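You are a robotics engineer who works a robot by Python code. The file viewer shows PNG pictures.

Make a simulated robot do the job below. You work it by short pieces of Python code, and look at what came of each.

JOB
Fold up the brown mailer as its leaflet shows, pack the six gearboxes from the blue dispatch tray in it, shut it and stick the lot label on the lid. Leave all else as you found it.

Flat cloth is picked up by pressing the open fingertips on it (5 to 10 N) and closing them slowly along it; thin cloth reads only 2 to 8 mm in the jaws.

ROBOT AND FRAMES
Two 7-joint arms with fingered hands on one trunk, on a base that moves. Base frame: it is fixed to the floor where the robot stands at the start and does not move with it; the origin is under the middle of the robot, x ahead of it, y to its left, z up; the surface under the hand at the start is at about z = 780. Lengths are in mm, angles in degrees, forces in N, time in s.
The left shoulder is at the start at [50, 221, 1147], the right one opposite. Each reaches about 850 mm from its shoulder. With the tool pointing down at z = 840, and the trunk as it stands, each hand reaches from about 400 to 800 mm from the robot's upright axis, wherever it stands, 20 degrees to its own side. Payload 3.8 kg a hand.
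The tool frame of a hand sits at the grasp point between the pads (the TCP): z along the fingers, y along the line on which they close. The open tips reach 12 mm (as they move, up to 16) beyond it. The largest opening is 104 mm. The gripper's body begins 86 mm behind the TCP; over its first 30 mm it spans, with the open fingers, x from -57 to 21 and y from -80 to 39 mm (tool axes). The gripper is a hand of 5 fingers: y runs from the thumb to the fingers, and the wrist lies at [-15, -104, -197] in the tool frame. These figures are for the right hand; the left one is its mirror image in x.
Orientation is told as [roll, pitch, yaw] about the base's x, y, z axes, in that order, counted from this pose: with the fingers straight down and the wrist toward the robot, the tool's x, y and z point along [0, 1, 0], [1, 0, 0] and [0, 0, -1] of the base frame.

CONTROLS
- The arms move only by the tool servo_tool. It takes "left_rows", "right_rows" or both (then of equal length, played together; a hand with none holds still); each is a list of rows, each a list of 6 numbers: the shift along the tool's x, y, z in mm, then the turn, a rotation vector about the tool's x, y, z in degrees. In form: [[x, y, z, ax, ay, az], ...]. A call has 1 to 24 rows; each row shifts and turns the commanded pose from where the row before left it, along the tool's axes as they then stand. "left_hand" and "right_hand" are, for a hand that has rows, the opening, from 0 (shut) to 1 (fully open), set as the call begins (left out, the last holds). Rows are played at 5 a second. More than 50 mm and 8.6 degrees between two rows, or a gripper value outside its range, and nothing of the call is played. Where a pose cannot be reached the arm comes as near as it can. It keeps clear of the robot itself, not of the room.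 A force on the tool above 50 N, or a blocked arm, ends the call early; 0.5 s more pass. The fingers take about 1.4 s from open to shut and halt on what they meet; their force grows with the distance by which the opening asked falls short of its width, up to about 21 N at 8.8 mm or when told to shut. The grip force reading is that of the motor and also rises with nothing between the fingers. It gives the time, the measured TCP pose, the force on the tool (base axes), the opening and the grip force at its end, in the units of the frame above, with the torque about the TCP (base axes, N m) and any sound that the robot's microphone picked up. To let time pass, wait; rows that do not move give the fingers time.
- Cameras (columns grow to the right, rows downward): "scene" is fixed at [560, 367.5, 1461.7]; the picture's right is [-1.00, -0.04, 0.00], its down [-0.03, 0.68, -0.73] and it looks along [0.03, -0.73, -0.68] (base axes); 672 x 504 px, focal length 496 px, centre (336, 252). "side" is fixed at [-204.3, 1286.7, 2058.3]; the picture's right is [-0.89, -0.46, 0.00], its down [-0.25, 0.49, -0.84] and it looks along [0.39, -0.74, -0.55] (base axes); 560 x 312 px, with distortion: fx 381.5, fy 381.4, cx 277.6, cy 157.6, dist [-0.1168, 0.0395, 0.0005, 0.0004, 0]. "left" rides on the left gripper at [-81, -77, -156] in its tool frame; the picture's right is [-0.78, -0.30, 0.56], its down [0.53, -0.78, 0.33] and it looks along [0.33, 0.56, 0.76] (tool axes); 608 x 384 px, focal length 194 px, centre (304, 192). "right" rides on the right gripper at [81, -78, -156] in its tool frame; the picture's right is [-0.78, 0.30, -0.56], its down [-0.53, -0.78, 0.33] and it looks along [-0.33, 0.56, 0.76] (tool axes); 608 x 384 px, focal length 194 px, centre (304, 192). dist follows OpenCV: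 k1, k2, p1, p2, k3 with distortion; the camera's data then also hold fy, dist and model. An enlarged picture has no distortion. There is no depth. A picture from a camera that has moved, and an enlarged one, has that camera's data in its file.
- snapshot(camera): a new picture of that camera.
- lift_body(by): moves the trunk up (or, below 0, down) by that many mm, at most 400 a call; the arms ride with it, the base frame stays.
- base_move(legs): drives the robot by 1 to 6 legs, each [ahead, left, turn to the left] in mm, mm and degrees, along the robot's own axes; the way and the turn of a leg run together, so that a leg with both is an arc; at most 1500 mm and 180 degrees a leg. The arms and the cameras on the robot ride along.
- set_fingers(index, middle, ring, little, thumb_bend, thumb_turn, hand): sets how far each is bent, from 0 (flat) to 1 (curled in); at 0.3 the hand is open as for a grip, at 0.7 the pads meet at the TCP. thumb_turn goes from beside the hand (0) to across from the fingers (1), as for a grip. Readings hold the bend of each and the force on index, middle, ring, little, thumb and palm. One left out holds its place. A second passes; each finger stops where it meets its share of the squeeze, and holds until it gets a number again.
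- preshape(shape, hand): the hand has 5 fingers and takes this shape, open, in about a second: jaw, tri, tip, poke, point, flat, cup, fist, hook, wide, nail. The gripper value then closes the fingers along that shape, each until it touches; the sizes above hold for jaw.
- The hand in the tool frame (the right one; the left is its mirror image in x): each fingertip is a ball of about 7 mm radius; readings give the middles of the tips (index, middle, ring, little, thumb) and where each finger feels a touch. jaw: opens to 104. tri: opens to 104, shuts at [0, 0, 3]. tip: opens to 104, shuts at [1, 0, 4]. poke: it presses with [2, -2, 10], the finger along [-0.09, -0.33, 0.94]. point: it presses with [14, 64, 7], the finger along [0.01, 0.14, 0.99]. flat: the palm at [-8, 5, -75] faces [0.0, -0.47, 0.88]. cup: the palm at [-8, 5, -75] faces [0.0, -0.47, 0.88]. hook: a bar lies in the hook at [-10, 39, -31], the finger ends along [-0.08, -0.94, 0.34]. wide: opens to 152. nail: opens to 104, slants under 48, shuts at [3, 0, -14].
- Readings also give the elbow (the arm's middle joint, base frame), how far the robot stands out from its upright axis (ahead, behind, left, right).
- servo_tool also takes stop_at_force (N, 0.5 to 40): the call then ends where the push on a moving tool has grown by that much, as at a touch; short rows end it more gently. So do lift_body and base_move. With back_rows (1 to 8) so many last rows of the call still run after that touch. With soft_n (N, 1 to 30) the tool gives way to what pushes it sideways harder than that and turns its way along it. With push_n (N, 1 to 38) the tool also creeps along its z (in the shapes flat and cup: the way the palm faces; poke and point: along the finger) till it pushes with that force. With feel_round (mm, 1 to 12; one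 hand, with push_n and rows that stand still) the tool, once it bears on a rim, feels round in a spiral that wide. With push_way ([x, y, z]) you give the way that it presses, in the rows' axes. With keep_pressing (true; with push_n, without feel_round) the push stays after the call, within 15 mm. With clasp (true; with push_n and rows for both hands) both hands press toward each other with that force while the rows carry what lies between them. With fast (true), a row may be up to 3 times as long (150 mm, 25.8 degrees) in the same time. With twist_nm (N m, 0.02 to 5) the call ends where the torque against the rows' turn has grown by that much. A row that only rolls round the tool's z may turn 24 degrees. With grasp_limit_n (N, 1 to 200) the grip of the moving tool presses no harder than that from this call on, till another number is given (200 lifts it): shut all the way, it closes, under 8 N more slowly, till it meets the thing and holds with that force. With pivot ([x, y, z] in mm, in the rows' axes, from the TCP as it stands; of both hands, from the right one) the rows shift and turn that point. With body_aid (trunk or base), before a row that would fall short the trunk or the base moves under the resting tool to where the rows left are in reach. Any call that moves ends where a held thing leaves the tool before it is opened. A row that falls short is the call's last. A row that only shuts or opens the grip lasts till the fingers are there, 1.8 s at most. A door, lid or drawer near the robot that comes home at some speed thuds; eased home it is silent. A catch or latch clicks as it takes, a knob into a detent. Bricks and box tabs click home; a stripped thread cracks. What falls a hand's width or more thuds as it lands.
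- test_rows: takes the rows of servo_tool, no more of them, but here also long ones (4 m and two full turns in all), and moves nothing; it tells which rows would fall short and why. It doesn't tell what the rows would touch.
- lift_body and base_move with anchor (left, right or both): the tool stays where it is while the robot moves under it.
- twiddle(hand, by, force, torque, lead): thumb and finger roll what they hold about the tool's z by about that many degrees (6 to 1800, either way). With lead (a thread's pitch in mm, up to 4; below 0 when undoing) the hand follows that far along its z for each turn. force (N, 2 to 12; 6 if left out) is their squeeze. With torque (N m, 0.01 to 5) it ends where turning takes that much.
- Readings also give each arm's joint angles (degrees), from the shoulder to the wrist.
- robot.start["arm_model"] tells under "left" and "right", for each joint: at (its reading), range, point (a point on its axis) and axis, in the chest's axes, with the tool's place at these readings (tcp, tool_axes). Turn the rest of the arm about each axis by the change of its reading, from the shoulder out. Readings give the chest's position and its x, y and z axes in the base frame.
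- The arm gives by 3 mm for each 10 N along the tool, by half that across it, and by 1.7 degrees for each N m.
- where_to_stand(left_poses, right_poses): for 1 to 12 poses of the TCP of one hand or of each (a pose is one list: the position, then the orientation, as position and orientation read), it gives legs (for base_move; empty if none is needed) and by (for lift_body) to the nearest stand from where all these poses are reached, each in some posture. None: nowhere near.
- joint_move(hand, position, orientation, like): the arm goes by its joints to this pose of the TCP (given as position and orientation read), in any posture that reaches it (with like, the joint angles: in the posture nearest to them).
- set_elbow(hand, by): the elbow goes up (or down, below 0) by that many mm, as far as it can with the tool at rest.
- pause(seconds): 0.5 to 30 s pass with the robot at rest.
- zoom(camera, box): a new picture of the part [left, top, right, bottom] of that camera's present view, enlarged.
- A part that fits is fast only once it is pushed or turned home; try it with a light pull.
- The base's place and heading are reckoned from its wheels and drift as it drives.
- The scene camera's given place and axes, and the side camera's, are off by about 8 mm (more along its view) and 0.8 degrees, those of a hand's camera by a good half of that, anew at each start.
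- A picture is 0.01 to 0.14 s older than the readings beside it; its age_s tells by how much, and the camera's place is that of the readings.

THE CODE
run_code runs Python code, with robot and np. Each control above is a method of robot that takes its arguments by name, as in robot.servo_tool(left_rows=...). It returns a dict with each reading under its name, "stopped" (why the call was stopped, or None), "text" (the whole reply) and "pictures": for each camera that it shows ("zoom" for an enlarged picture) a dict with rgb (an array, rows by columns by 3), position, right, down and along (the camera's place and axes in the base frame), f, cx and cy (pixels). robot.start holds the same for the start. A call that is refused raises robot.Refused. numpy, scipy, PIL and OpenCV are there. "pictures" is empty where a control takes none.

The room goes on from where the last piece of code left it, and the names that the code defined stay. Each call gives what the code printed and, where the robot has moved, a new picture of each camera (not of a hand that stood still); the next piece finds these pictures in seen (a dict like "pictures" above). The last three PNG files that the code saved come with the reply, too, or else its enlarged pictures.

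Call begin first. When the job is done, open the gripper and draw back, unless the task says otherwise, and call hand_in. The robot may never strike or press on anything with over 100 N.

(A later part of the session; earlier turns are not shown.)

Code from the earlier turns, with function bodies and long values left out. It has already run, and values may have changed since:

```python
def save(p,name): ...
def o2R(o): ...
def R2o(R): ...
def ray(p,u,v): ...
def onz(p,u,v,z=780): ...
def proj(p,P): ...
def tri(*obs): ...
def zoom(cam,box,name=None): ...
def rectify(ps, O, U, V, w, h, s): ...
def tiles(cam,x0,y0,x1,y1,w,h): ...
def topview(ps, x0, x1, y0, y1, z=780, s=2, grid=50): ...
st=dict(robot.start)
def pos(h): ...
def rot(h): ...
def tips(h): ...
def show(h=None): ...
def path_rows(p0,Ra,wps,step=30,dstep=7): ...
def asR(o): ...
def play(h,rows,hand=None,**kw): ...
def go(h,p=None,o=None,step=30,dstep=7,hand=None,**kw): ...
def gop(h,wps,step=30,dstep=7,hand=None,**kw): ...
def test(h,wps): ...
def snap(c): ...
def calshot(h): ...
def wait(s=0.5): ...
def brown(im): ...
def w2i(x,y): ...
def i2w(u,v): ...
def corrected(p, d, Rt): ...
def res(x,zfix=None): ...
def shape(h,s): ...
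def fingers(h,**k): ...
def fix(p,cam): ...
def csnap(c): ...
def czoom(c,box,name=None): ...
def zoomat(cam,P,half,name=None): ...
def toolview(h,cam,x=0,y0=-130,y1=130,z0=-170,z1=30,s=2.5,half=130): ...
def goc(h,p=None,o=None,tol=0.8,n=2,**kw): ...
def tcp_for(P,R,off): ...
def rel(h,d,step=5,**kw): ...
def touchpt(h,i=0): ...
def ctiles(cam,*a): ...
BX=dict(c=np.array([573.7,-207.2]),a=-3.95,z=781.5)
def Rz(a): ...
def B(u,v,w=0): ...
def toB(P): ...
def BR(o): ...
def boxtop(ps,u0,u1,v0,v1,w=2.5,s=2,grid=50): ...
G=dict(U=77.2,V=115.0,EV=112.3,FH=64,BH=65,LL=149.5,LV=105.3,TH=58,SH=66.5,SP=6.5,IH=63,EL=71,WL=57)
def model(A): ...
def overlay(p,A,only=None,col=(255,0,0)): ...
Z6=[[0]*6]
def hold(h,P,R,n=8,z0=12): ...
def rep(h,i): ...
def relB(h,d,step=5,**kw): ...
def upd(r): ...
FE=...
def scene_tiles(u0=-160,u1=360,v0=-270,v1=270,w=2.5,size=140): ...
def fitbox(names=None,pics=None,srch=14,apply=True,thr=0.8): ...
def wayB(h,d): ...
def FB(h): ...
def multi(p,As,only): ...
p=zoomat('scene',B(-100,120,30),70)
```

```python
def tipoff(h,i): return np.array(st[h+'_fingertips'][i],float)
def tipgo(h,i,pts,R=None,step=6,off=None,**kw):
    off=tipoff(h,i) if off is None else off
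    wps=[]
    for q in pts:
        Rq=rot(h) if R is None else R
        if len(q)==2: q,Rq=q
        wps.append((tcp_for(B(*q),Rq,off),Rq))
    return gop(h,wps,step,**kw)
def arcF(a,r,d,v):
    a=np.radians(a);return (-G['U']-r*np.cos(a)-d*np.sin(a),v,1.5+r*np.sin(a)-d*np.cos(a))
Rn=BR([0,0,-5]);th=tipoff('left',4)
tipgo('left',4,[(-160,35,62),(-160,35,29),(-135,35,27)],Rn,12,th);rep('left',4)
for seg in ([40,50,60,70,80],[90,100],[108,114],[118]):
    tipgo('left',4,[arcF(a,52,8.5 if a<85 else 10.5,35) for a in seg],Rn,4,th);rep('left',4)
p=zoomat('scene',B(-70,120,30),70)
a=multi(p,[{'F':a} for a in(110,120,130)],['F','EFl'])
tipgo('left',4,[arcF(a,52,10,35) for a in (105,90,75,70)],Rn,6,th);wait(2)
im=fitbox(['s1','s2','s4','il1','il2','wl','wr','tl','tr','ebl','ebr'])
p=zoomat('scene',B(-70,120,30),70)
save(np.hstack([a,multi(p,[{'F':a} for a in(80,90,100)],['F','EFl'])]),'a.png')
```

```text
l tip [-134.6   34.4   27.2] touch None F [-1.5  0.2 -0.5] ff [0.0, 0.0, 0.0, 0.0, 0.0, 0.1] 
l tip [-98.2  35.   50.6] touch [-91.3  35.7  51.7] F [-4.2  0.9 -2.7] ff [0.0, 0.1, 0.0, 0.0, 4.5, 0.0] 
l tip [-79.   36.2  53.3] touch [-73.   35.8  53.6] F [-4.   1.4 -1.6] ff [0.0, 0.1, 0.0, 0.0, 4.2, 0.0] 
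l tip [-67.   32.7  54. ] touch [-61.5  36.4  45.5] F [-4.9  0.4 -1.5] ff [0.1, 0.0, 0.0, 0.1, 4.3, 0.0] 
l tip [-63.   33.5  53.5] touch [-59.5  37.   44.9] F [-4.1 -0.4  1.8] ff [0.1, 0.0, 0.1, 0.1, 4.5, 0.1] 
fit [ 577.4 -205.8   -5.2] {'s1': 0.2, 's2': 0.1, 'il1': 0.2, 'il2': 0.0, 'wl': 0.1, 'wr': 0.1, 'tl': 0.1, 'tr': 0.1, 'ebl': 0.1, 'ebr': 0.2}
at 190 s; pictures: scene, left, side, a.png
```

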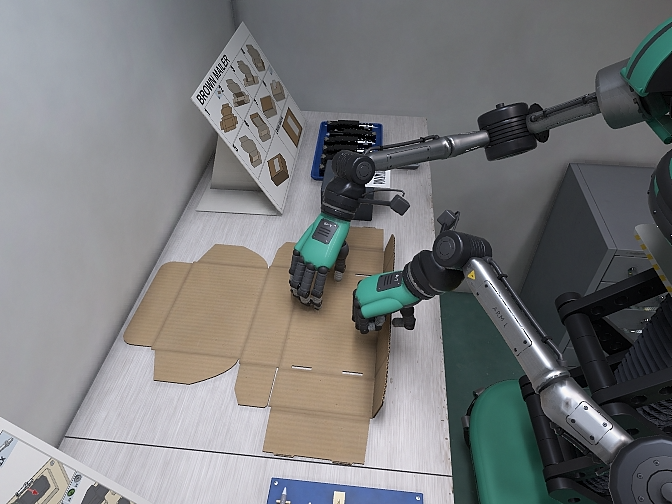

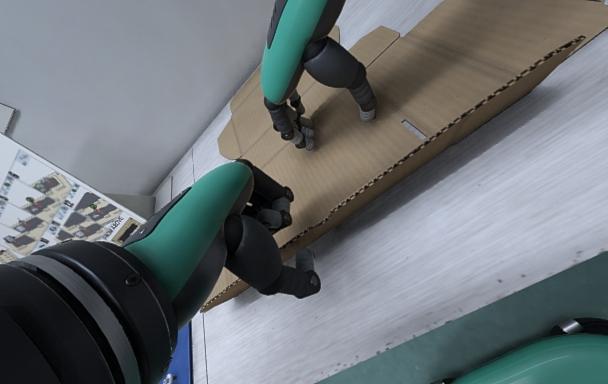

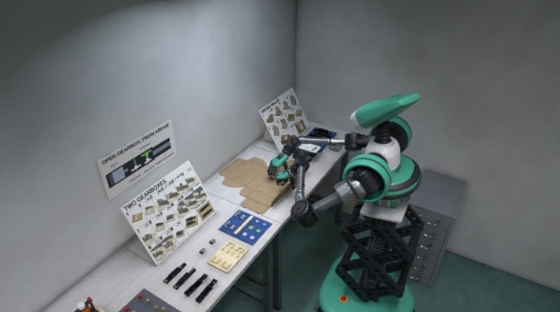

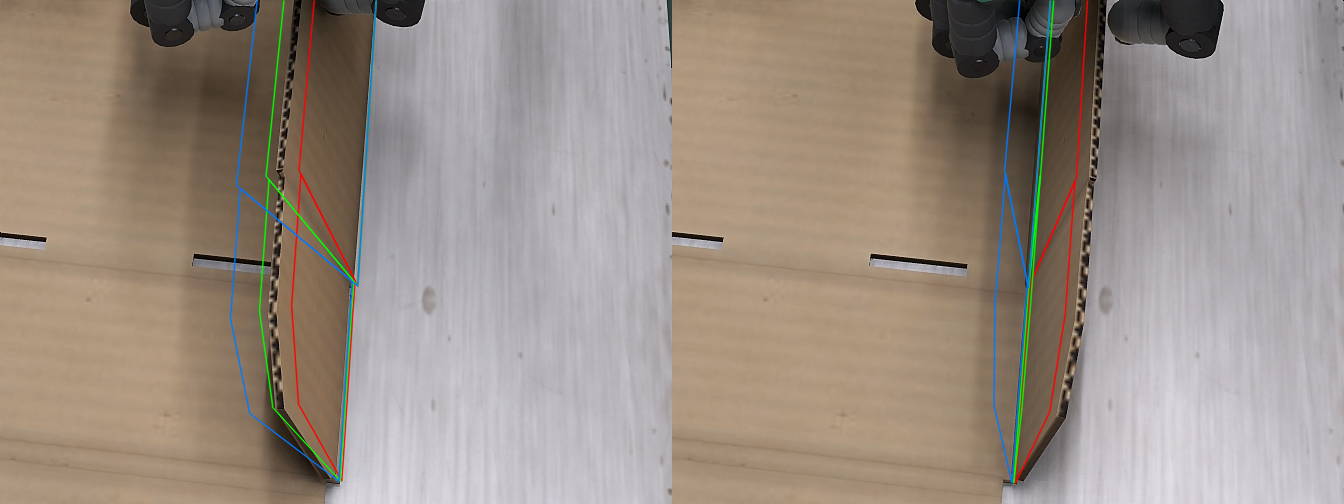

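```python
Rn=BR([0,0,-5])
tipgo('left',4,[arcF(a,54,10,38) for a in (76,90,100,110,118,125,130)],Rn,4,th);rep('left',4)
tipgo('left',4,[arcF(a,54,10,38) for a in (133,)],Rn,2,th);rep('left',4)
im=fitbox(['s1','s2','s4','il1','il2','wl','wr','tl','tr','ebl','ebr'])
p=zoomat('scene',B(-70,120,30),70)
a=multi(p,[{'F':a} for a in(120,130,140)],['F','EFl'])
tipgo('left',4,[arcF(a,54,10,38) for a in (120,105,90,75)],Rn,6,th);wait(3)
im=fitbox(['s1','s2','s4','il1','il2','wl','wr','tl','tr','ebl','ebr'])
p=zoomat('scene',B(-70,120,30),70)
save(np.hstack([a,multi(p,[{'F':a} for a in(80,90,100)],['F','EFl'])]),'a.png')
```

```text
l tip [-53.1  36.   51.2] touch [-48.4  38.9  42.3] F [-5.3  0.1  1.7] ff [0.0, 0.0, 0.0, 0.0, 5.1, 0.0] 
l tip [-49.4  36.1  48.6] touch [-44.4  39.4  39.4] F [-4.5 -0.5  2.5] ff [0.1, 0.0, 0.0, 0.0, 5.3, 0.0] 
fit [ 577.4 -205.8   -5.3] {'s1': 0.2, 'il1': 0.0, 'il2': 0.2, 'wl': 0.1, 'wr': 0.1, 'tl': 0.2, 'tr': 0.1, 'ebl': 0.1, 'ebr': 0.1}
fit [ 577.4 -205.8   -5.3] {'s1': 0.0, 's2': 0.0, 'il1': 0.0, 'il2': 0.0, 'wl': 0.0, 'wr': 0.0, 'tl': 0.0, 'tr': 0.0, 'ebl': 0.0, 'ebr': 0.0}
at 201 s; pictures: scene, left, side, a.png
```

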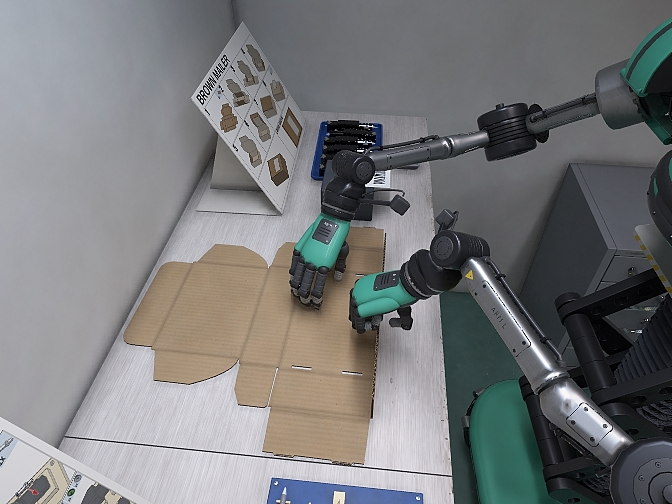

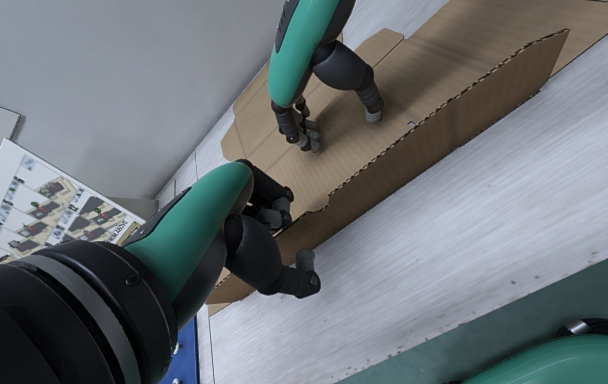

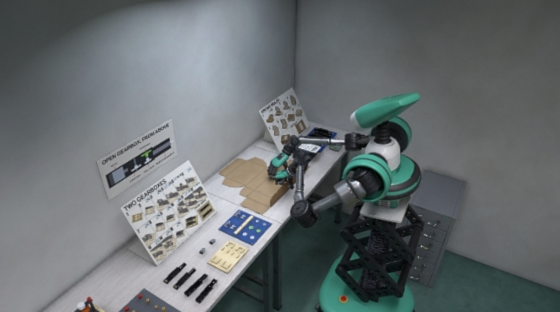

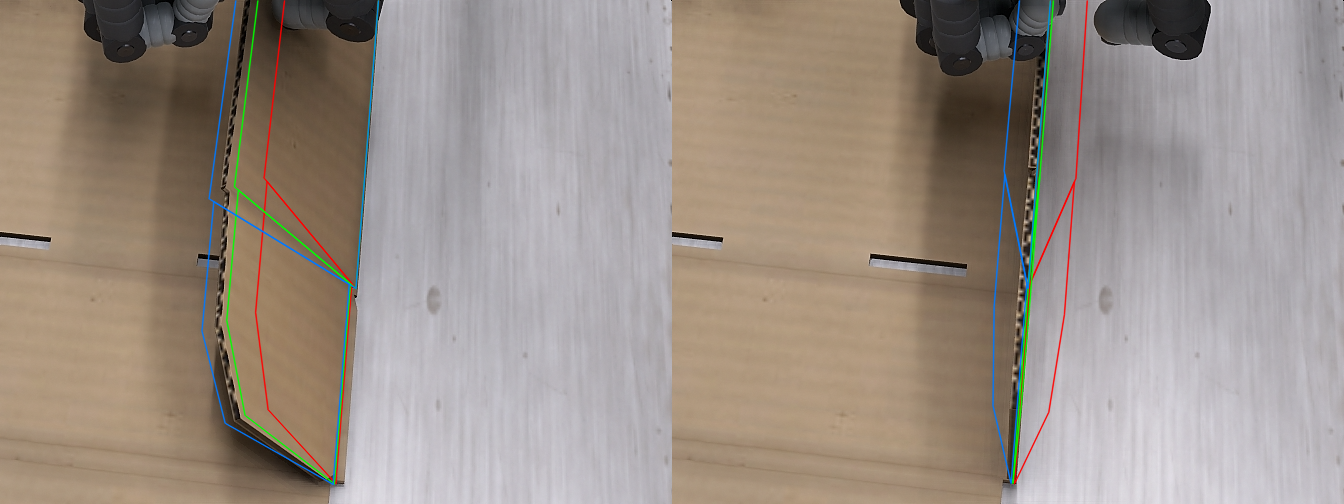

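```python
ANG=dict(F=92)
tipgo('left',4,[(-110,38,110),(-110,150,200)],Rn,20,th)
play('right',Z6*4,push_n=7);show('right')
Rr=Rz(1.2)@rot('right')
play('right',path_rows(pos('right'),rot('right'),[(pos('right')+Rz(-4)@[-45,0,0],Rr)],5),push_n=7);show('right')
rel('right',[0,0,30],10)
BX['c']=BX['c']+(Rz(-4)@[-45,0,0])[:2];BX['a']+=1.2
go('right',B(0,-200,220),BR([0,0,30]))
im=fitbox([k for k in FE if k not in('notch','efl','efr')])
save(im[::3,::3],'a.png')
shape('right','nail');play('right',Z6*2,hand=0.44);print(st['right_fingertips'],st['right_bend'])
fingers('right',thumb_bend=0.3);print(st['right_fingertips'],st['right_bend'])
```

```text
R p [ 594.2 -262.1  794.7] o [-0.1 -0.4 60.8] F [0.2 0.6 7.7] w 61.8 ff [0.0, 2.6, 0.0, 0.0, 5.3, 0.1] t 204.2 
R p [ 549.4 -258.9  795.4] o [ 0.  -0.4 61.4] F [ 3.  -1.2  6.3] w 60.4 ff [0.1, 2.3, 0.0, 0.1, 4.2, 0.0] t 206.8 
fitbox: too few []
[[1.7, 29.4, -14.2], [-9.0, -5.1, -47.2], [-24.8, -7.4, -54.1], [-37.7, -8.0, -62.0], [0.7, -31.1, -14.4]] [0.62, 0.93, 0.95, 0.96, 0.4, 1.0]
[[1.7, 29.4, -14.2], [-9.0, -5.1, -47.2], [-24.8, -7.4, -54.1], [-37.7, -8.0, -62.0], [-14.7, -42.1, -1.1]] [0.62, 0.93, 0.95, 0.96, 0.35, 1.0]
at 214 s; pictures: scene, right, left, side, a.png
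```

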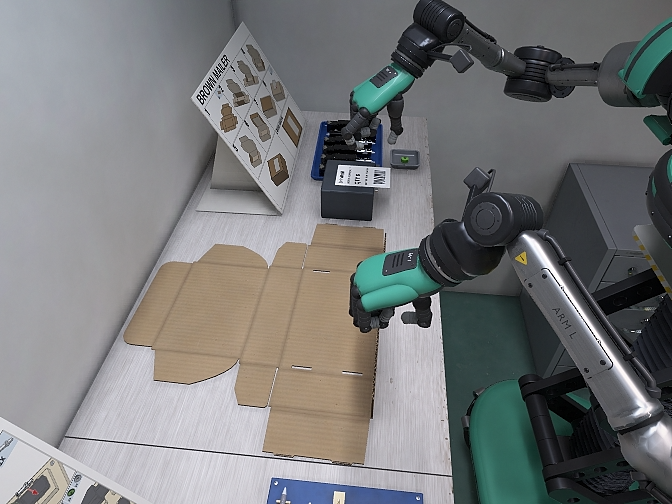

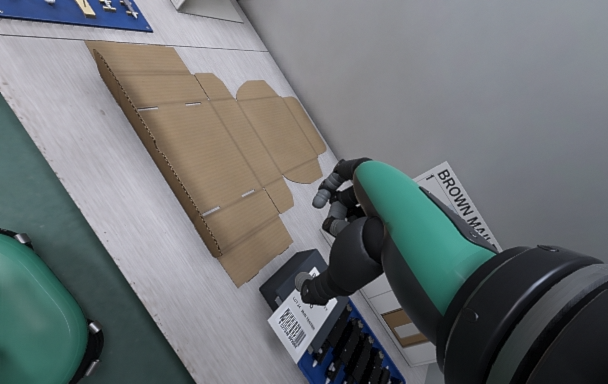

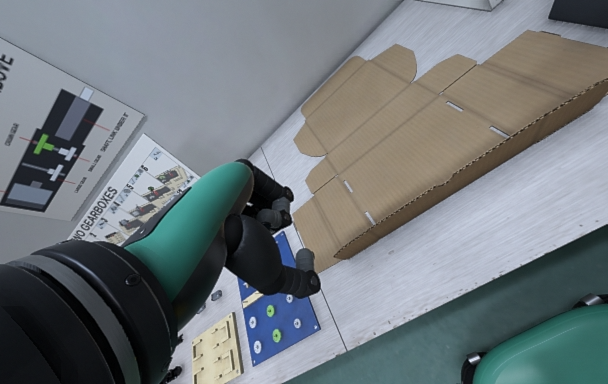

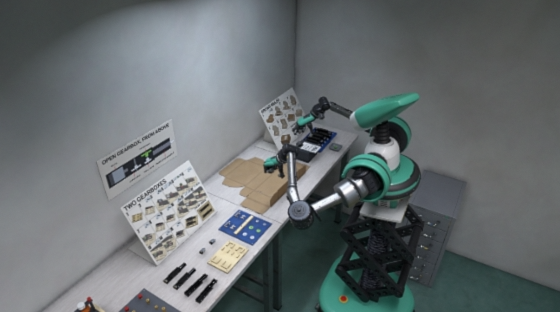

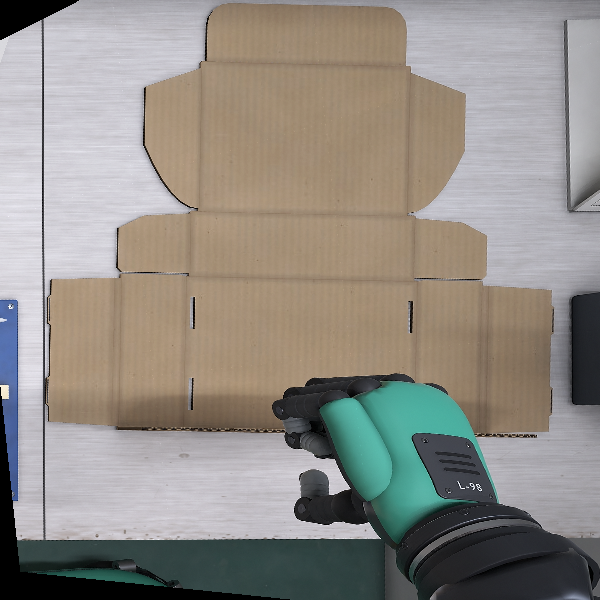

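```python
BX['c']=np.array([577.4,-205.8]);BX['a']=-5.3
fitbox([k for k in FE if k not in('notch','efl','efr')])
fingers('right',thumb_bend=1.0);print(st['right_fingertips'],st['right_bend'])
shape('left','jaw');print(st['left_fingertips'])
Rl=BR([0,0,0]);m=tipoff('left',1)
tipgo('left',1,[(-40,0,130),(-50,0,40),(-55,0,20)],Rl,20,m);rep('left',1)
tipgo('left',1,[(-70,0,20),(-115,3,20)],Rl,5,m);rep('left',1)
tipgo('left',1,[(-100,3,22),(-95,3,120),(-95,200,200)],Rl,20,m)
BX['c']=B(-46,3)[:2]
im=fitbox([k for k in FE if k not in('notch','efl','efr')])
save(im[::3,::3],'a.png')
```

```text
fit [ 577.4 -205.9   -5.3] {'s1': 0.1, 's2': 0.1, 's3': 0.3, 'il1': 0.1, 'il2': 0.1, 'ir1': 0.3, 'ir2': 0.3, 'wl': 0.0, 'wr': 0.1, 'tl': 0.0, 'tr': 0.0, 'ebl': 0.0, 'ebr': 0.1}
[[1.7, 29.4, -14.2], [-8.7, -0.6, -46.8], [-24.8, -7.4, -54.1], [-37.7, -8.0, -62.0], [-0.1, 16.5, -9.8]] [0.61, 0.93, 0.95, 0.96, 0.87, 1.0]
[[-5.3, 53.2, 4.9], [10.8, 51.2, 4.1], [28.1, 51.0, 2.5], [43.7, 48.6, -14.9], [-1.5, -60.7, 1.4]]
l tip [-48.1   0.4  19.6] touch None F [-0.2 -0.3  0. ] ff [0.1, 0.0, 0.0, 0.1, 0.0, 0.0] 
l tip [-108.3    3.5   21.4] touch None F [-0.2 -0.   0.8] ff [0.7, 0.1, 0.0, 0.1, 0.0, 0.0] 
fit [ 531.5 -199.2   -5.2] {'s1': 0.2, 's2': 0.0, 's3': 0.3, 's4': 0.1, 'il1': 0.1, 'il2': 0.1, 'ir1': 0.1, 'ir2': 0.1, 'wl': 0.1, 'wr': 0.1, 'tl': 0.1, 'tr': 0.1, 'ebl': 0.1, 'ebr': 0.1}
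at 230 s; pictures: scene, right, left, side, a.png
```

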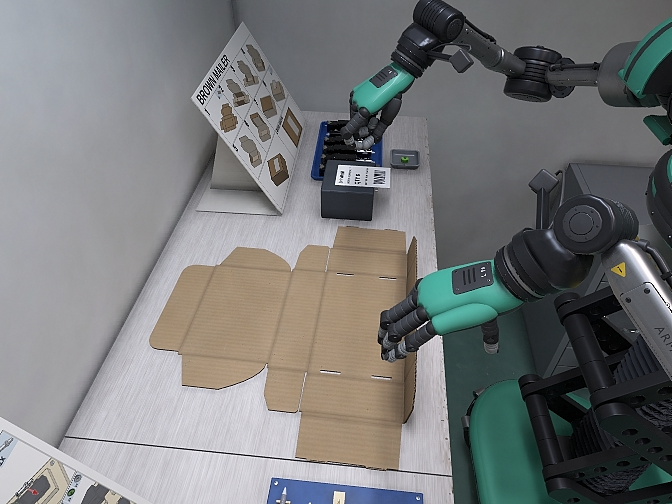

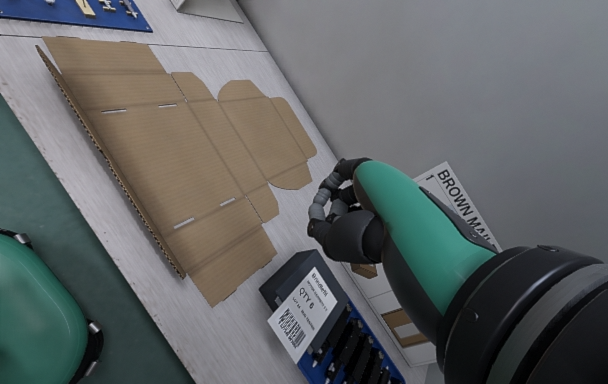

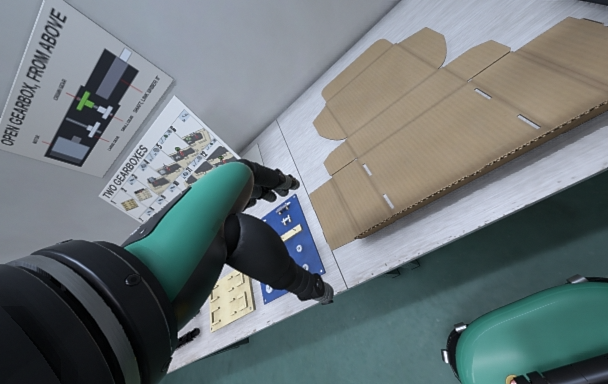

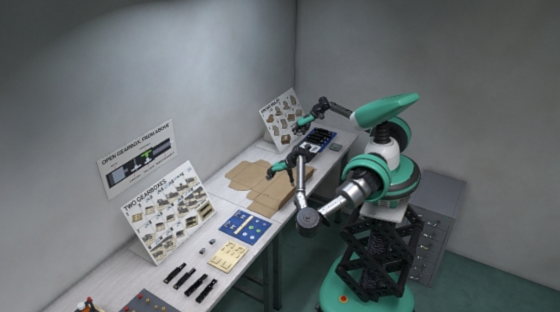

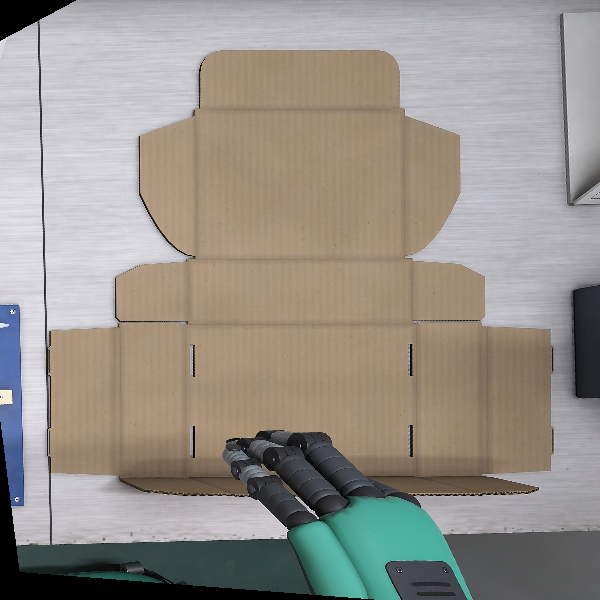

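```python
def nail_index(h):
    shape(h,'nail');play(h,Z6*2,hand=0.44)
    fingers(h,thumb_turn=0.45,thumb_bend=0.5);print(st[h+'_fingertips'][4],st[h+'_bend'])
    fingers(h,thumb_bend=1.0);print(st[h+'_fingertips'][4],st[h+'_bend'])
    fingers(h,thumb_turn=1.0);print(st[h+'_fingertips'],st[h+'_bend'])
nail_index('right')
ix=tipoff('right',0)
for o in ([0,0,0],[0,-10,0],[0,-20,0],[0,-15,-15]):
    R_=BR(o);print(o,R_[:,2],test('right',[(tcp_for(B(288,-133,9),R_,ix),R_)])[:200])
```

```text
[15.0, -23.2, -7.9] [0.61, 0.93, 0.95, 0.96, 0.41, 0.98]
[21.2, 32.0, -25.2] [0.61, 0.93, 0.95, 0.96, 1.0, 0.93]
[[1.2, 29.6, -13.4], [-9.2, -3.5, -47.2], [-24.8, -7.4, -54.1], [-35.7, -7.8, -63.0], [12.3, 36.7, -34.0]] [0.61, 0.93, 0.95, 0.96, 1.0, 0.92]
[0, 0, 0] [ 0.  0. -1.] right hand would fall short: row 1 (row 1: the arm is stretched; short by 29.0 mm and 3.0 degrees; the last pose is in reach with the trunk moved by -150.0 mm; with body_aid the robot looks for a plac
[0, -10, 0] [ 0.2 -0.  -1. ] right hand would fall short: row 1 (row 1: the arm is stretched; short by 7.0 mm and 1.0 degrees; the last pose is in reach with the trunk moved by -100.0 mm; with body_aid the robot looks for a place
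[0, -20, 0] [ 0.3 -0.  -0.9] every row is in reach
right fingertips at the last pose, as now bent (base frame): [[807.0, -359.0, 786.0], [763.0, -365.0, 805.0], [756.0, -381.0, 812.0], [752.0, -391.0, 818.0], [807.0, -348.0, 806.
[0, -15, -15] [ 0.2 -0.1 -1. ] right hand would fall short: row 1 (row 1: the arm is stretched; short by 10.0 mm and 1.0 degrees; the last pose is in reach with the trunk moved by -100.0 mm; with body_aid the robot looks for a plac
at 239 s; pictures: scene, right, side
```

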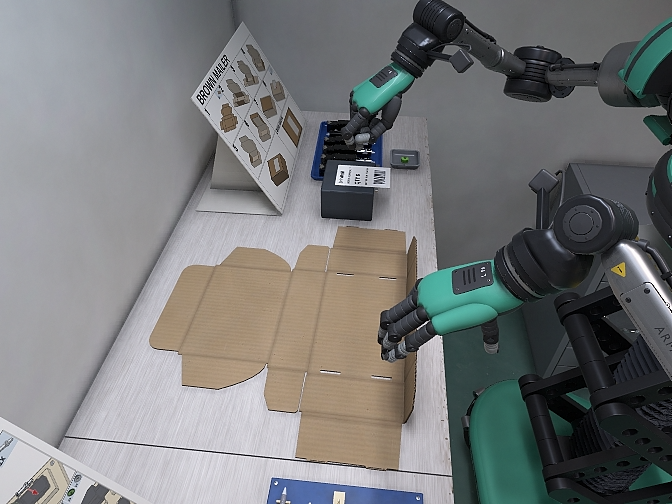

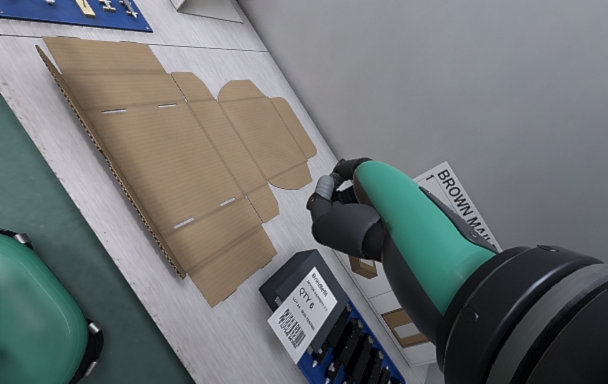

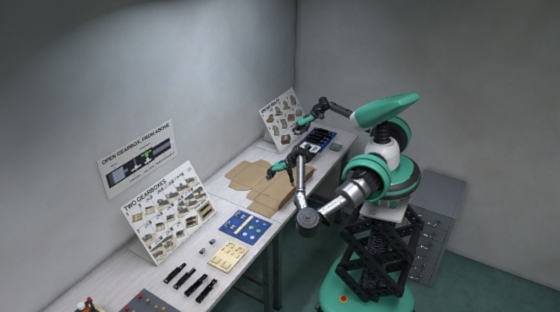

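```python
r=upd(robot.lift_body(by=-70));print(st['chest position'],st['chest axes'],st['robot x, y, heading'],st['stands out']);show()
for o in ([0,-8,-10],[0,-12,-15]):
    R_=BR(o);print(o,test('right',[(tcp_for(B(290,-133,9),R_,ix),R_)])[:100])
Rh=BR([0,0,-55])
print(test('left',[(B(-5,35,15),Rh)])[:100])
play('left',Z6,hand=0.6)
go('left',B(-5,35,130),Rh)
hold('left',B(-5,35,15),Rh,n=20);print(toB(tips('left')),st['left_joint angles'])
```

```text
[36.4, -184.4, 1077.5] [[0.9722, -0.0024, -0.234], [0.0025, 1.0, 0.0], [0.234, -0.0006, 0.9722]] [-1.6, -182.4, 0.0] [583.0, 326.0, 532.0, 531.0]
L p [448.   -3.3 915.5] o [-0.1 -0.1 -5.4] F [0.4 0.  1. ] w 97.1 ff [0.0, 0.0, 0.1, 0.0, 0.0, 0.1] t 242.9 
R p [ 518.4 -401.1  931.2] o [-0.1 -0.5 25.6] F [-0.4  0.1  0.6] w 8.5 ff [0.0, 0.0, 0.0, 0.1, 0.0, 0.1] t 242.9 
[0, -8, -10] every row is in reach
right fingertips at the last pose, as now bent (base frame): [[809.0, -358.0, 
[0, -12, -15] every row is in reach
right fingertips at the last pose, as now bent (base frame): [[808.0, -358.0, 
every row is in reach
left fingertips at the last pose, as now bent (base frame): [[554.0, -217.0, 7
L p [ 527.5 -167.8  793.8] o [  0.4  -0.4 -60.3] F [-0.9  1.6 21.2] w 63.1 ff [6.7, 4.0, 0.1, 0.0, 10.3, 0.0] t 253.6 
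[[ 10.4  -3.9   9.9]
 [ 23.7   5.8   9.7]
 [ 39.4  15.4  13.9]
 [ 52.   21.8  26.1]
 [-29.   63.1  11.1]] [58.2, 29.7, -47.6, 102.8, 59.0, -73.3, -8.6]
at 254 s; pictures: scene, right, left, side
```

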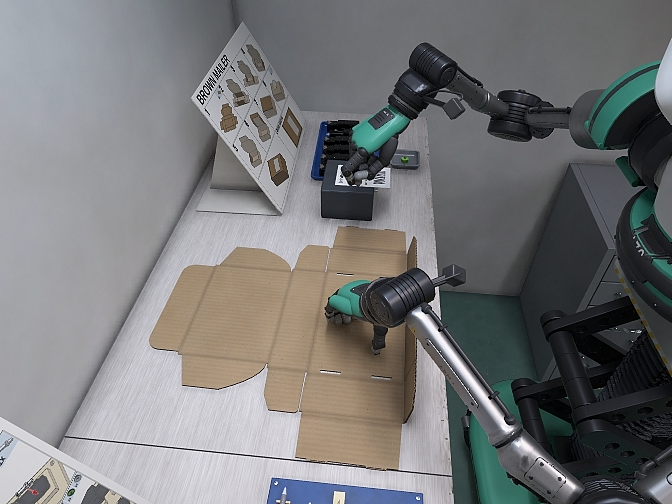

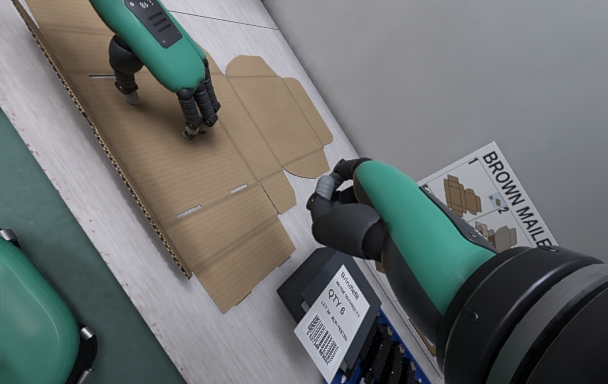

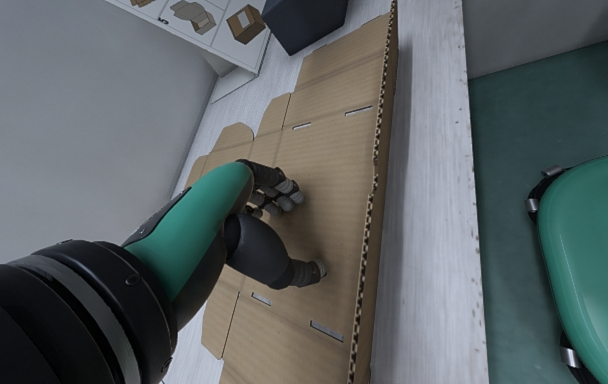

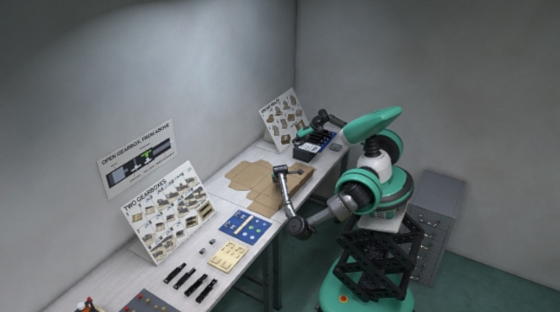

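```python
def scoop(h,i,E,d,R,fmax=6.5,gap=12,nmax=8):
    # E: box-frame edge point (u,v); d: push direction (u,v)
    d=np.array([d[0],d[1],0.]);d/=np.linalg.norm(d);E=np.array([E[0],E[1],0.]);off=tipoff(h,i)
    goc(h,tcp_for(B(*(E-gap*d+[0,0,20])),R,off),R)
    relB(h,[0,0,-16],1,stop_at_force=1.5)
    dn=wayB(h,[0,0,-1])
    play(h,Z6*4,push_n=4.5,push_way=dn);rep(h,i)
    for k in range(nmax):
        relB(h,2*d,1,push_n=4.5,push_way=dn);rep(h,i)
        if -FB(h)@d>fmax or st[h+'_finger forces'][i]>10: break
    for z,n in((2,5),(4,4),(4,3)):
        relB(h,[0,0,z],1,push_n=n,push_way=wayB(h,d));rep(h,i)
Rs=BR([0,-8,-15])
go('right',tcp_for(B(200,-136,110),Rs,ix),Rs);go('right',tcp_for(B(285,-140,40),Rs,ix),Rs)
scoop('right',0,(274,-136),(-0.944,0.33),Rs)
zoomat('right',tips('right')[0],70,'a.png');zoomat('scene',tips('right')[0],70,'b.png');
```

```text
go right err 4.3 None
r tip [ 287.1 -141.6    9. ] touch [ 286.8 -137.    -0.1] F [-0.4 -0.5  4.9] ff [3.9, 0.1, 0.1, 0.0, 0.0, 0.0] 
r tip [ 288.3 -142.4    7.7] touch [ 287.1 -137.7    0.7] F [1.8 0.8 4.7] ff [4.2, 0.1, 0.0, 0.0, 0.0, 0.1] 
r tip [ 285.5 -141.6    7.8] touch [ 283.7 -136.7    0.6] F [ 1.9 -0.8  4.1] ff [3.8, 0.0, 0.1, 0.0, 0.0, 0.0] 
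r tip [ 284.  -140.8    7.8] touch [ 283.1 -136.9    0.7] F [ 0.5 -0.7  4.7] ff [4.3, 0.0, 0.0, 0.1, 0.0, 0.1] 
r tip [ 280.9 -139.2    6.8] touch [ 280.4 -135.9   -0.1] F [ 1.  -1.2  4.5] ff [4.4, 0.0, 0.1, 0.1, 0.0, 0.0] 
r tip [ 279.  -137.5    6.7] touch [ 278.8 -134.2    0.3] F [ 1.6 -0.4  4.1] ff [4.3, 0.0, 0.0, 0.0, 0.0, 0.0] 
r tip [ 278.8 -138.4    7.3] touch [ 278.  -135.6   -0. ] F [ 0.4 -0.3  6.2] ff [5.6, 0.1, 0.0, 0.1, 0.0, 0.0] 
r tip [ 276.7 -138.3    6.2] touch [ 275.8 -134.3   -1.2] F [ 1.8 -0.5  5.9] ff [5.8, 0.1, 0.1, 0.0, 0.0, 0.0] 
r tip [ 276.9 -136.9    7.8] touch [ 274.3 -135.6    1.9] F [ 2.8 -0.8  4.2] ff [6.1, 0.0, 0.0, 0.0, 0.0, 0.1] 
r tip [ 276.1 -137.7    8.3] touch [ 273.8 -137.1    3.3] F [ 3.1 -0.3  3. ] ff [4.1, 0.1, 0.1, 0.0, 0.0, 0.1] 
r tip [ 276.6 -137.     9.9] touch [ 272.6 -139.7    2.6] F [ 4.1 -0.5 -0.6] ff [3.5, 0.1, 0.0, 0.0, 0.0, 0.1] 
r tip [ 276.5 -136.6   14. ] touch [ 272.8 -140.8    6.1] F [ 4.1  0.7 -0.3] ff [3.9, 0.0, 0.1, 0.1, 0.1, 0.0]
at 273 s; pictures: scene, right, left, side, a.png, b.png
```

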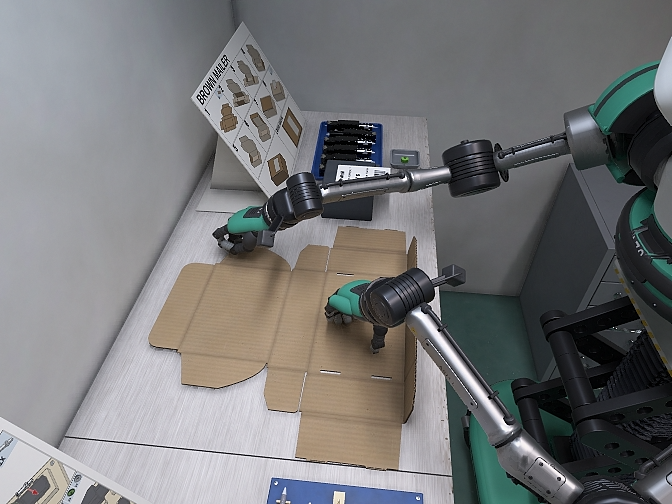

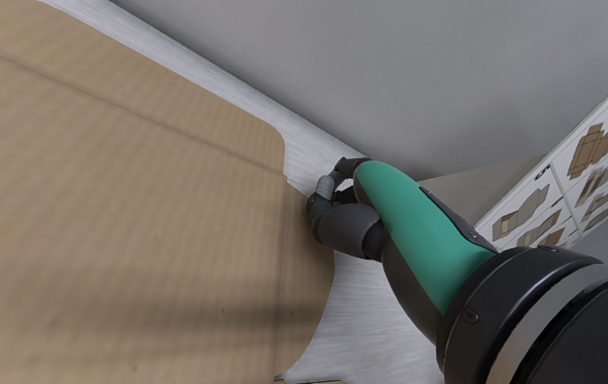

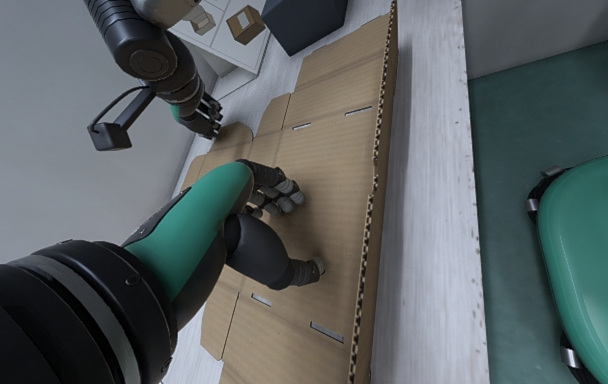

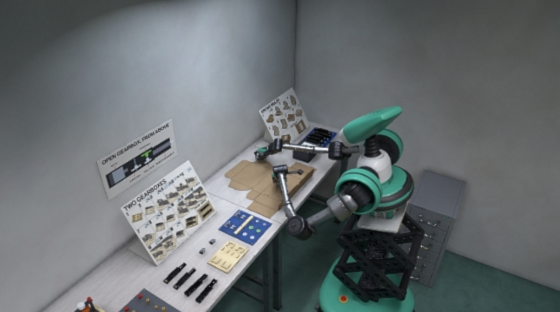

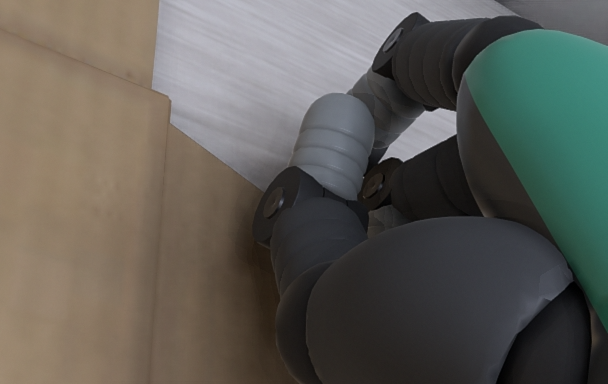

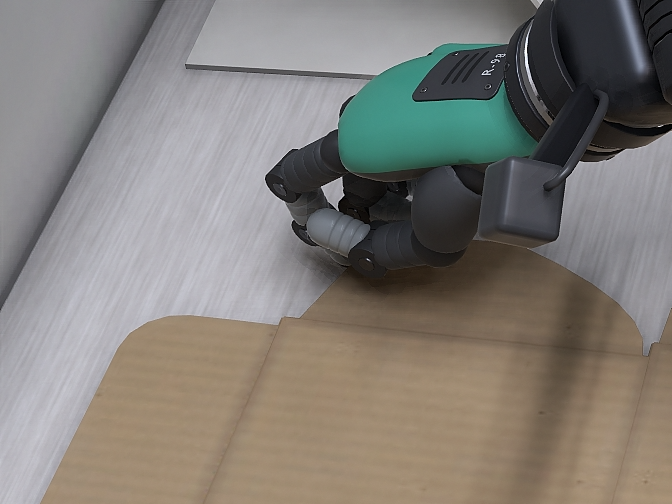

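```python
def arcB_step(h,i,ds,n,lat=0.33,rows=4):
    tp=touchpt(h,i)
    if tp is None: print('lost');return None
    t=toB(tp);a=np.arctan2(t[2]-1.5,t[0]-77.2);r=np.hypot(t[2]-1.5,t[0]-77.2);F=FB(h)
    print('ang %.0f r %.1f v %.1f Ft %.1f ff %.1f'%(np.degrees(a),r,t[1],-(-F[0]*np.sin(a)+F[2]*np.cos(a)),st[h+'_finger forces'][i]),st[h+'_finger forces'])
    m=a+ds/r/2
    relB(h,[-ds*np.sin(m),0,ds*np.cos(m)],ds/rows+.01,push_n=n,push_way=wayB(h,[-np.cos(m),lat,-np.sin(m)]))
    return np.degrees(a)
for ds in (8,10,12,15,15,15,15):
    if arcB_step('right',0,ds,3) is None: break
rep('right',0)
zoomat('left',tips('right')[0],50,'a.png');
```

```text
ang 1 r 195.6 v -140.8 Ft 0.4 ff 3.9 [3.9, 0.0, 0.1, 0.1, 0.1, 0.0]
ang 4 r 195.0 v -141.7 Ft 0.0 ff 3.0 [3.0, 0.0, 0.0, 0.0, 0.0, 0.0]
ang 7 r 194.5 v -141.4 Ft 1.4 ff 2.6 [2.6, 0.1, 0.1, 0.0, 0.0, 0.0]
ang 10 r 193.7 v -141.0 Ft 1.0 ff 3.2 [3.2, 0.0, 0.0, 0.0, 0.0, 0.0]
lost
r tip [ 265.2 -136.3   58.1] touch None F [ 0.7 -0.7 -0.4] ff [0.1, 0.1, 0.0, 0.0, 0.0, 0.1]
at 278 s; pictures: scene, right, side, a.png
```

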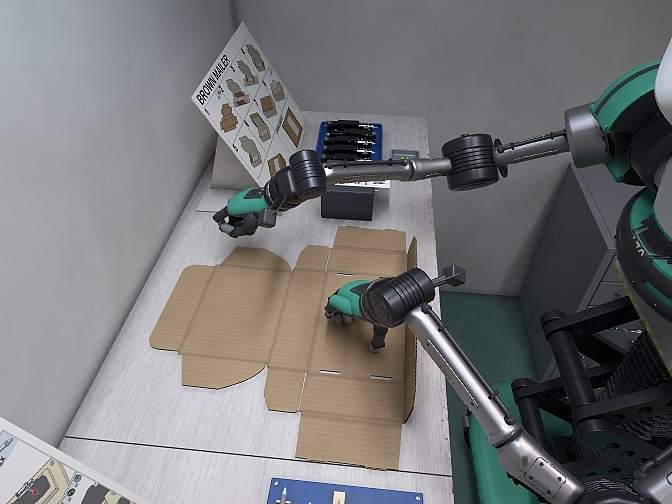

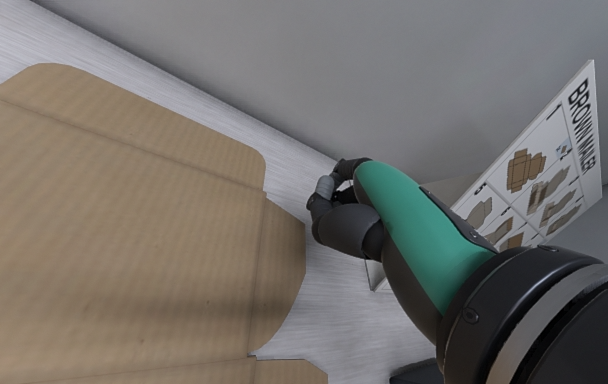

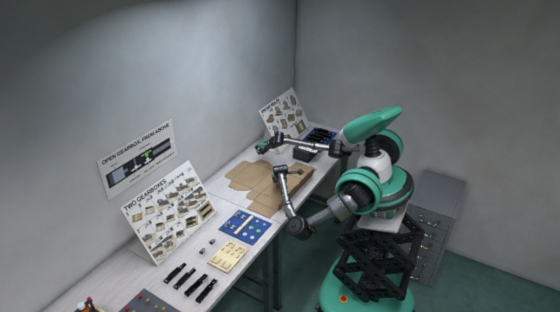

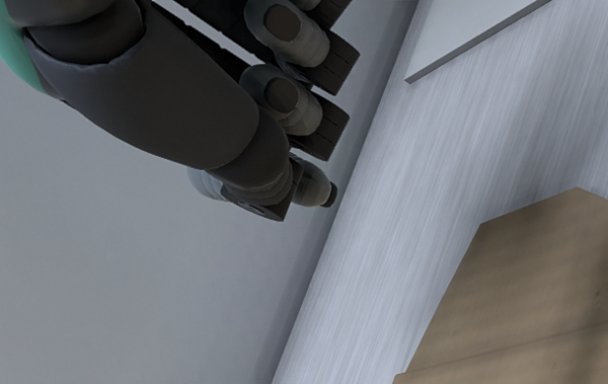

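```python
def nail_thumb(h):
    shape(h,'nail');play(h,Z6*2,hand=0.44);fingers(h,index=1.0);print(st[h+'_fingertips'],st[h+'_bend'])
go('right',B(180,-150,110),BR([0,0,20]))
go('right',B(100,-170,140),BR([0,0,50]))
nail_thumb('right');thr=tipoff('right',4)
pics=scene_tiles();im=fitbox(['il1','ir1','ir2','wl','wr','tl','tr','ebl','ebr','s3','s4'],pics)
Rs=BR([0,0,55]);print(test('right',[(tcp_for(B(180,-160,8),Rs,thr),Rs)])[:100])
save(boxtop(pics,120,300,-200,-80,2.5,4,20),'a.png')
```

```text
[[6.1, 2.4, -27.3], [-9.2, -3.5, -47.2], [-25.4, -8.0, -54.9], [-36.6, -7.8, -62.3], [1.4, -30.4, -15.4]] [0.82, 0.93, 0.95, 0.96, 0.4, 1.0]
fit [ 531.5 -199.3   -5.2] {'il1': 0.2, 'ir1': 0.1, 'ir2': 0.1, 'wl': 0.2, 'wr': 1.2, 'tl': 0.3, 'tr': 0.2, 'ebl': 0.2, 'ebr': 0.1, 's3': 0.3}
every row is in reach
right fingertips at the last pose, as now bent (base frame): [[711.0, -348.0,
at 286 s; pictures: scene, right, side, a.png
```

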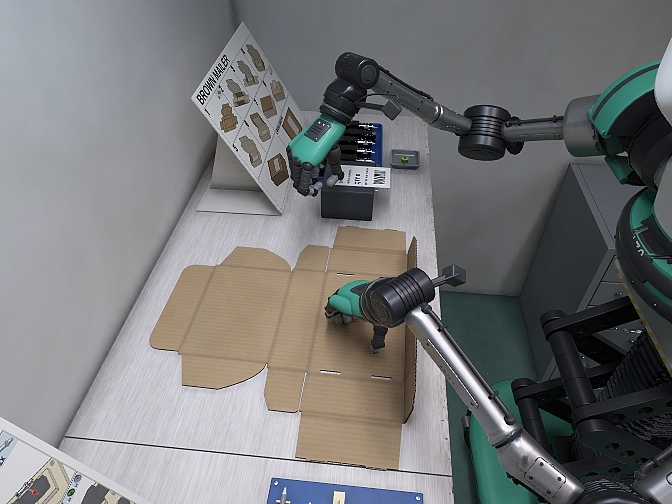

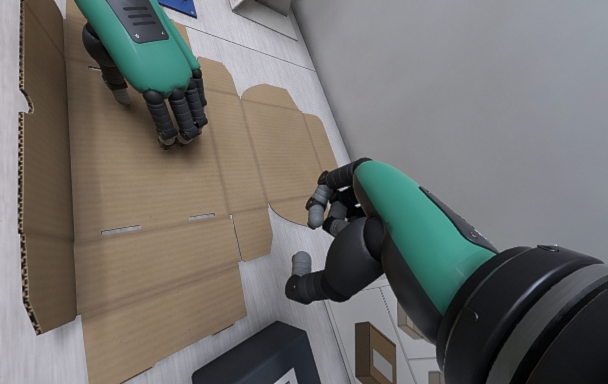

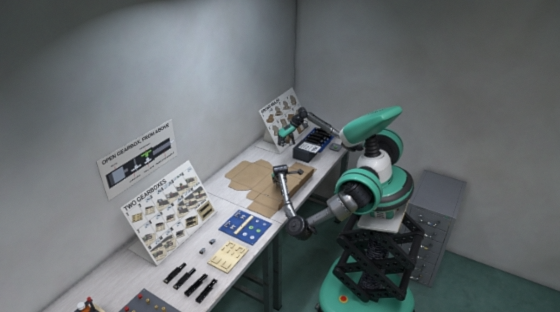

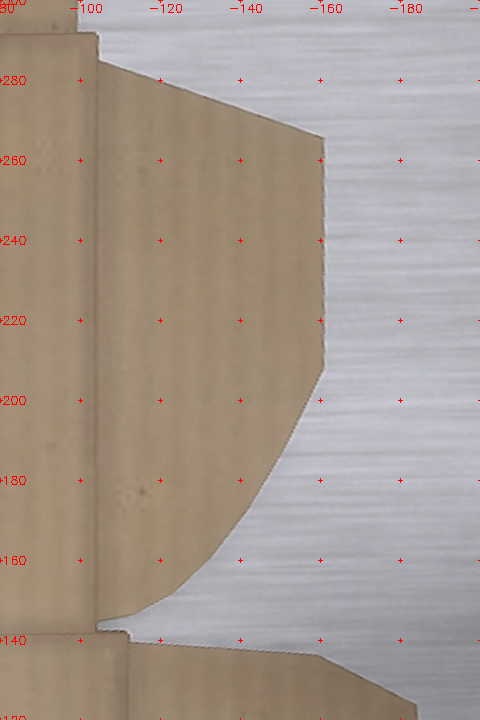

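```python
rel('left',[0,0,50],15)
Rh=BR([0,0,-45]);print(test('left',[(B(160,-5,15),Rh)])[:60])
go('left',B(160,-5,60),Rh);hold('left',B(160,-5,15),Rh,n=22);print(toB(tips('left')))
Rs=BR([0,0,58])
go('right',tcp_for(B(175,-165,60),Rs,thr),Rs)
scoop('right',4,(185,-149),(0.49,0.87),Rs,fmax=7)
zoomat('right',tips('right')[4],60,'a.png');
```

```text
every row is in reach
left fingertips at the last pose, as n
L p [ 690.  -222.1  794.2] o [  0.   -0.3 -50. ] F [-0.8  0.8 23. ] w 63.7 ff [3.1, 4.0, 0.0, 0.0, 15.4, 0.1] t 294.7 
[[181.9 -39.8  10.4]
 [193.9 -26.9  10.3]
 [206.4 -16.1  14.4]
 [218.1  -6.8  26.4]
 [131.5  19.4  11.5]]
r tip [ 180.7 -160.7    8.8] touch [ 185.7 -158.3    0.3] F [-1.3  0.6  5.3] ff [0.0, 0.0, 0.0, 0.0, 5.2, 0.0] 
r tip [ 181.8 -157.2    8.8] touch [ 187.3 -154.3   -0.1] F [-2.  -1.1  5. ] ff [0.0, 0.0, 0.0, 0.0, 4.2, 0.1] 
r tip [ 182.3 -156.8    9.3] touch [ 187.9 -153.8    0.9] F [-1.5 -1.2  4.4] ff [0.0, 0.0, 0.0, 0.0, 4.5, 0.0] 
r tip [ 183.2 -154.8    7.4] touch [ 188.7 -152.1   -0.7] F [-0.  -1.1  4.2] ff [0.0, 0.0, 0.0, 0.1, 4.2, 0.0] 
r tip [ 185.  -153.     9.9] touch [ 190.7 -150.8    0.9] F [-1.8 -1.   4. ] ff [0.1, 0.0, 0.0, 0.0, 4.0, 0.0] 
r tip [ 183.3 -152.6    8. ] touch [ 188.8 -148.9    0.4] F [-1.4 -2.1  4.2] ff [0.0, 0.0, 0.0, 0.0, 5.1, 0.0] 
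r tip [ 185.3 -151.6    8.2] touch [ 189.7 -148.9    1.6] F [-1.6 -3.9  5.2] ff [0.1, 0.0, 0.0, 0.0, 7.4, 0.0] 
r tip [ 186.9 -151.8    7.9] touch [ 188.8 -147.1    1.4] F [-3.9 -6.8  6.3] ff [0.0, 0.0, 0.1, 0.0, 9.6, 0.0] 
r tip [ 186.8 -151.9    8. ] touch [ 188.  -147.4    1.2] F [-3.3 -3.6  1.9] ff [0.1, 0.0, 0.0, 0.0, 5.4, 0.0] 
r tip [ 186.  -151.7   10.9] touch [ 185.1 -145.6    3.1] F [-1.5 -1.7 -0.7] ff [0.0, 0.0, 0.1, 0.0, 3.0, 0.0] 
r tip [ 184.8 -151.5   15. ] touch [ 185.7 -147.     7.8] F [-2.2 -3.6 -0.8] ff [0.0, 0.0, 0.1, 0.1, 3.1, 0.0]
at 313 s; pictures: scene, right, left, side, a.png
```

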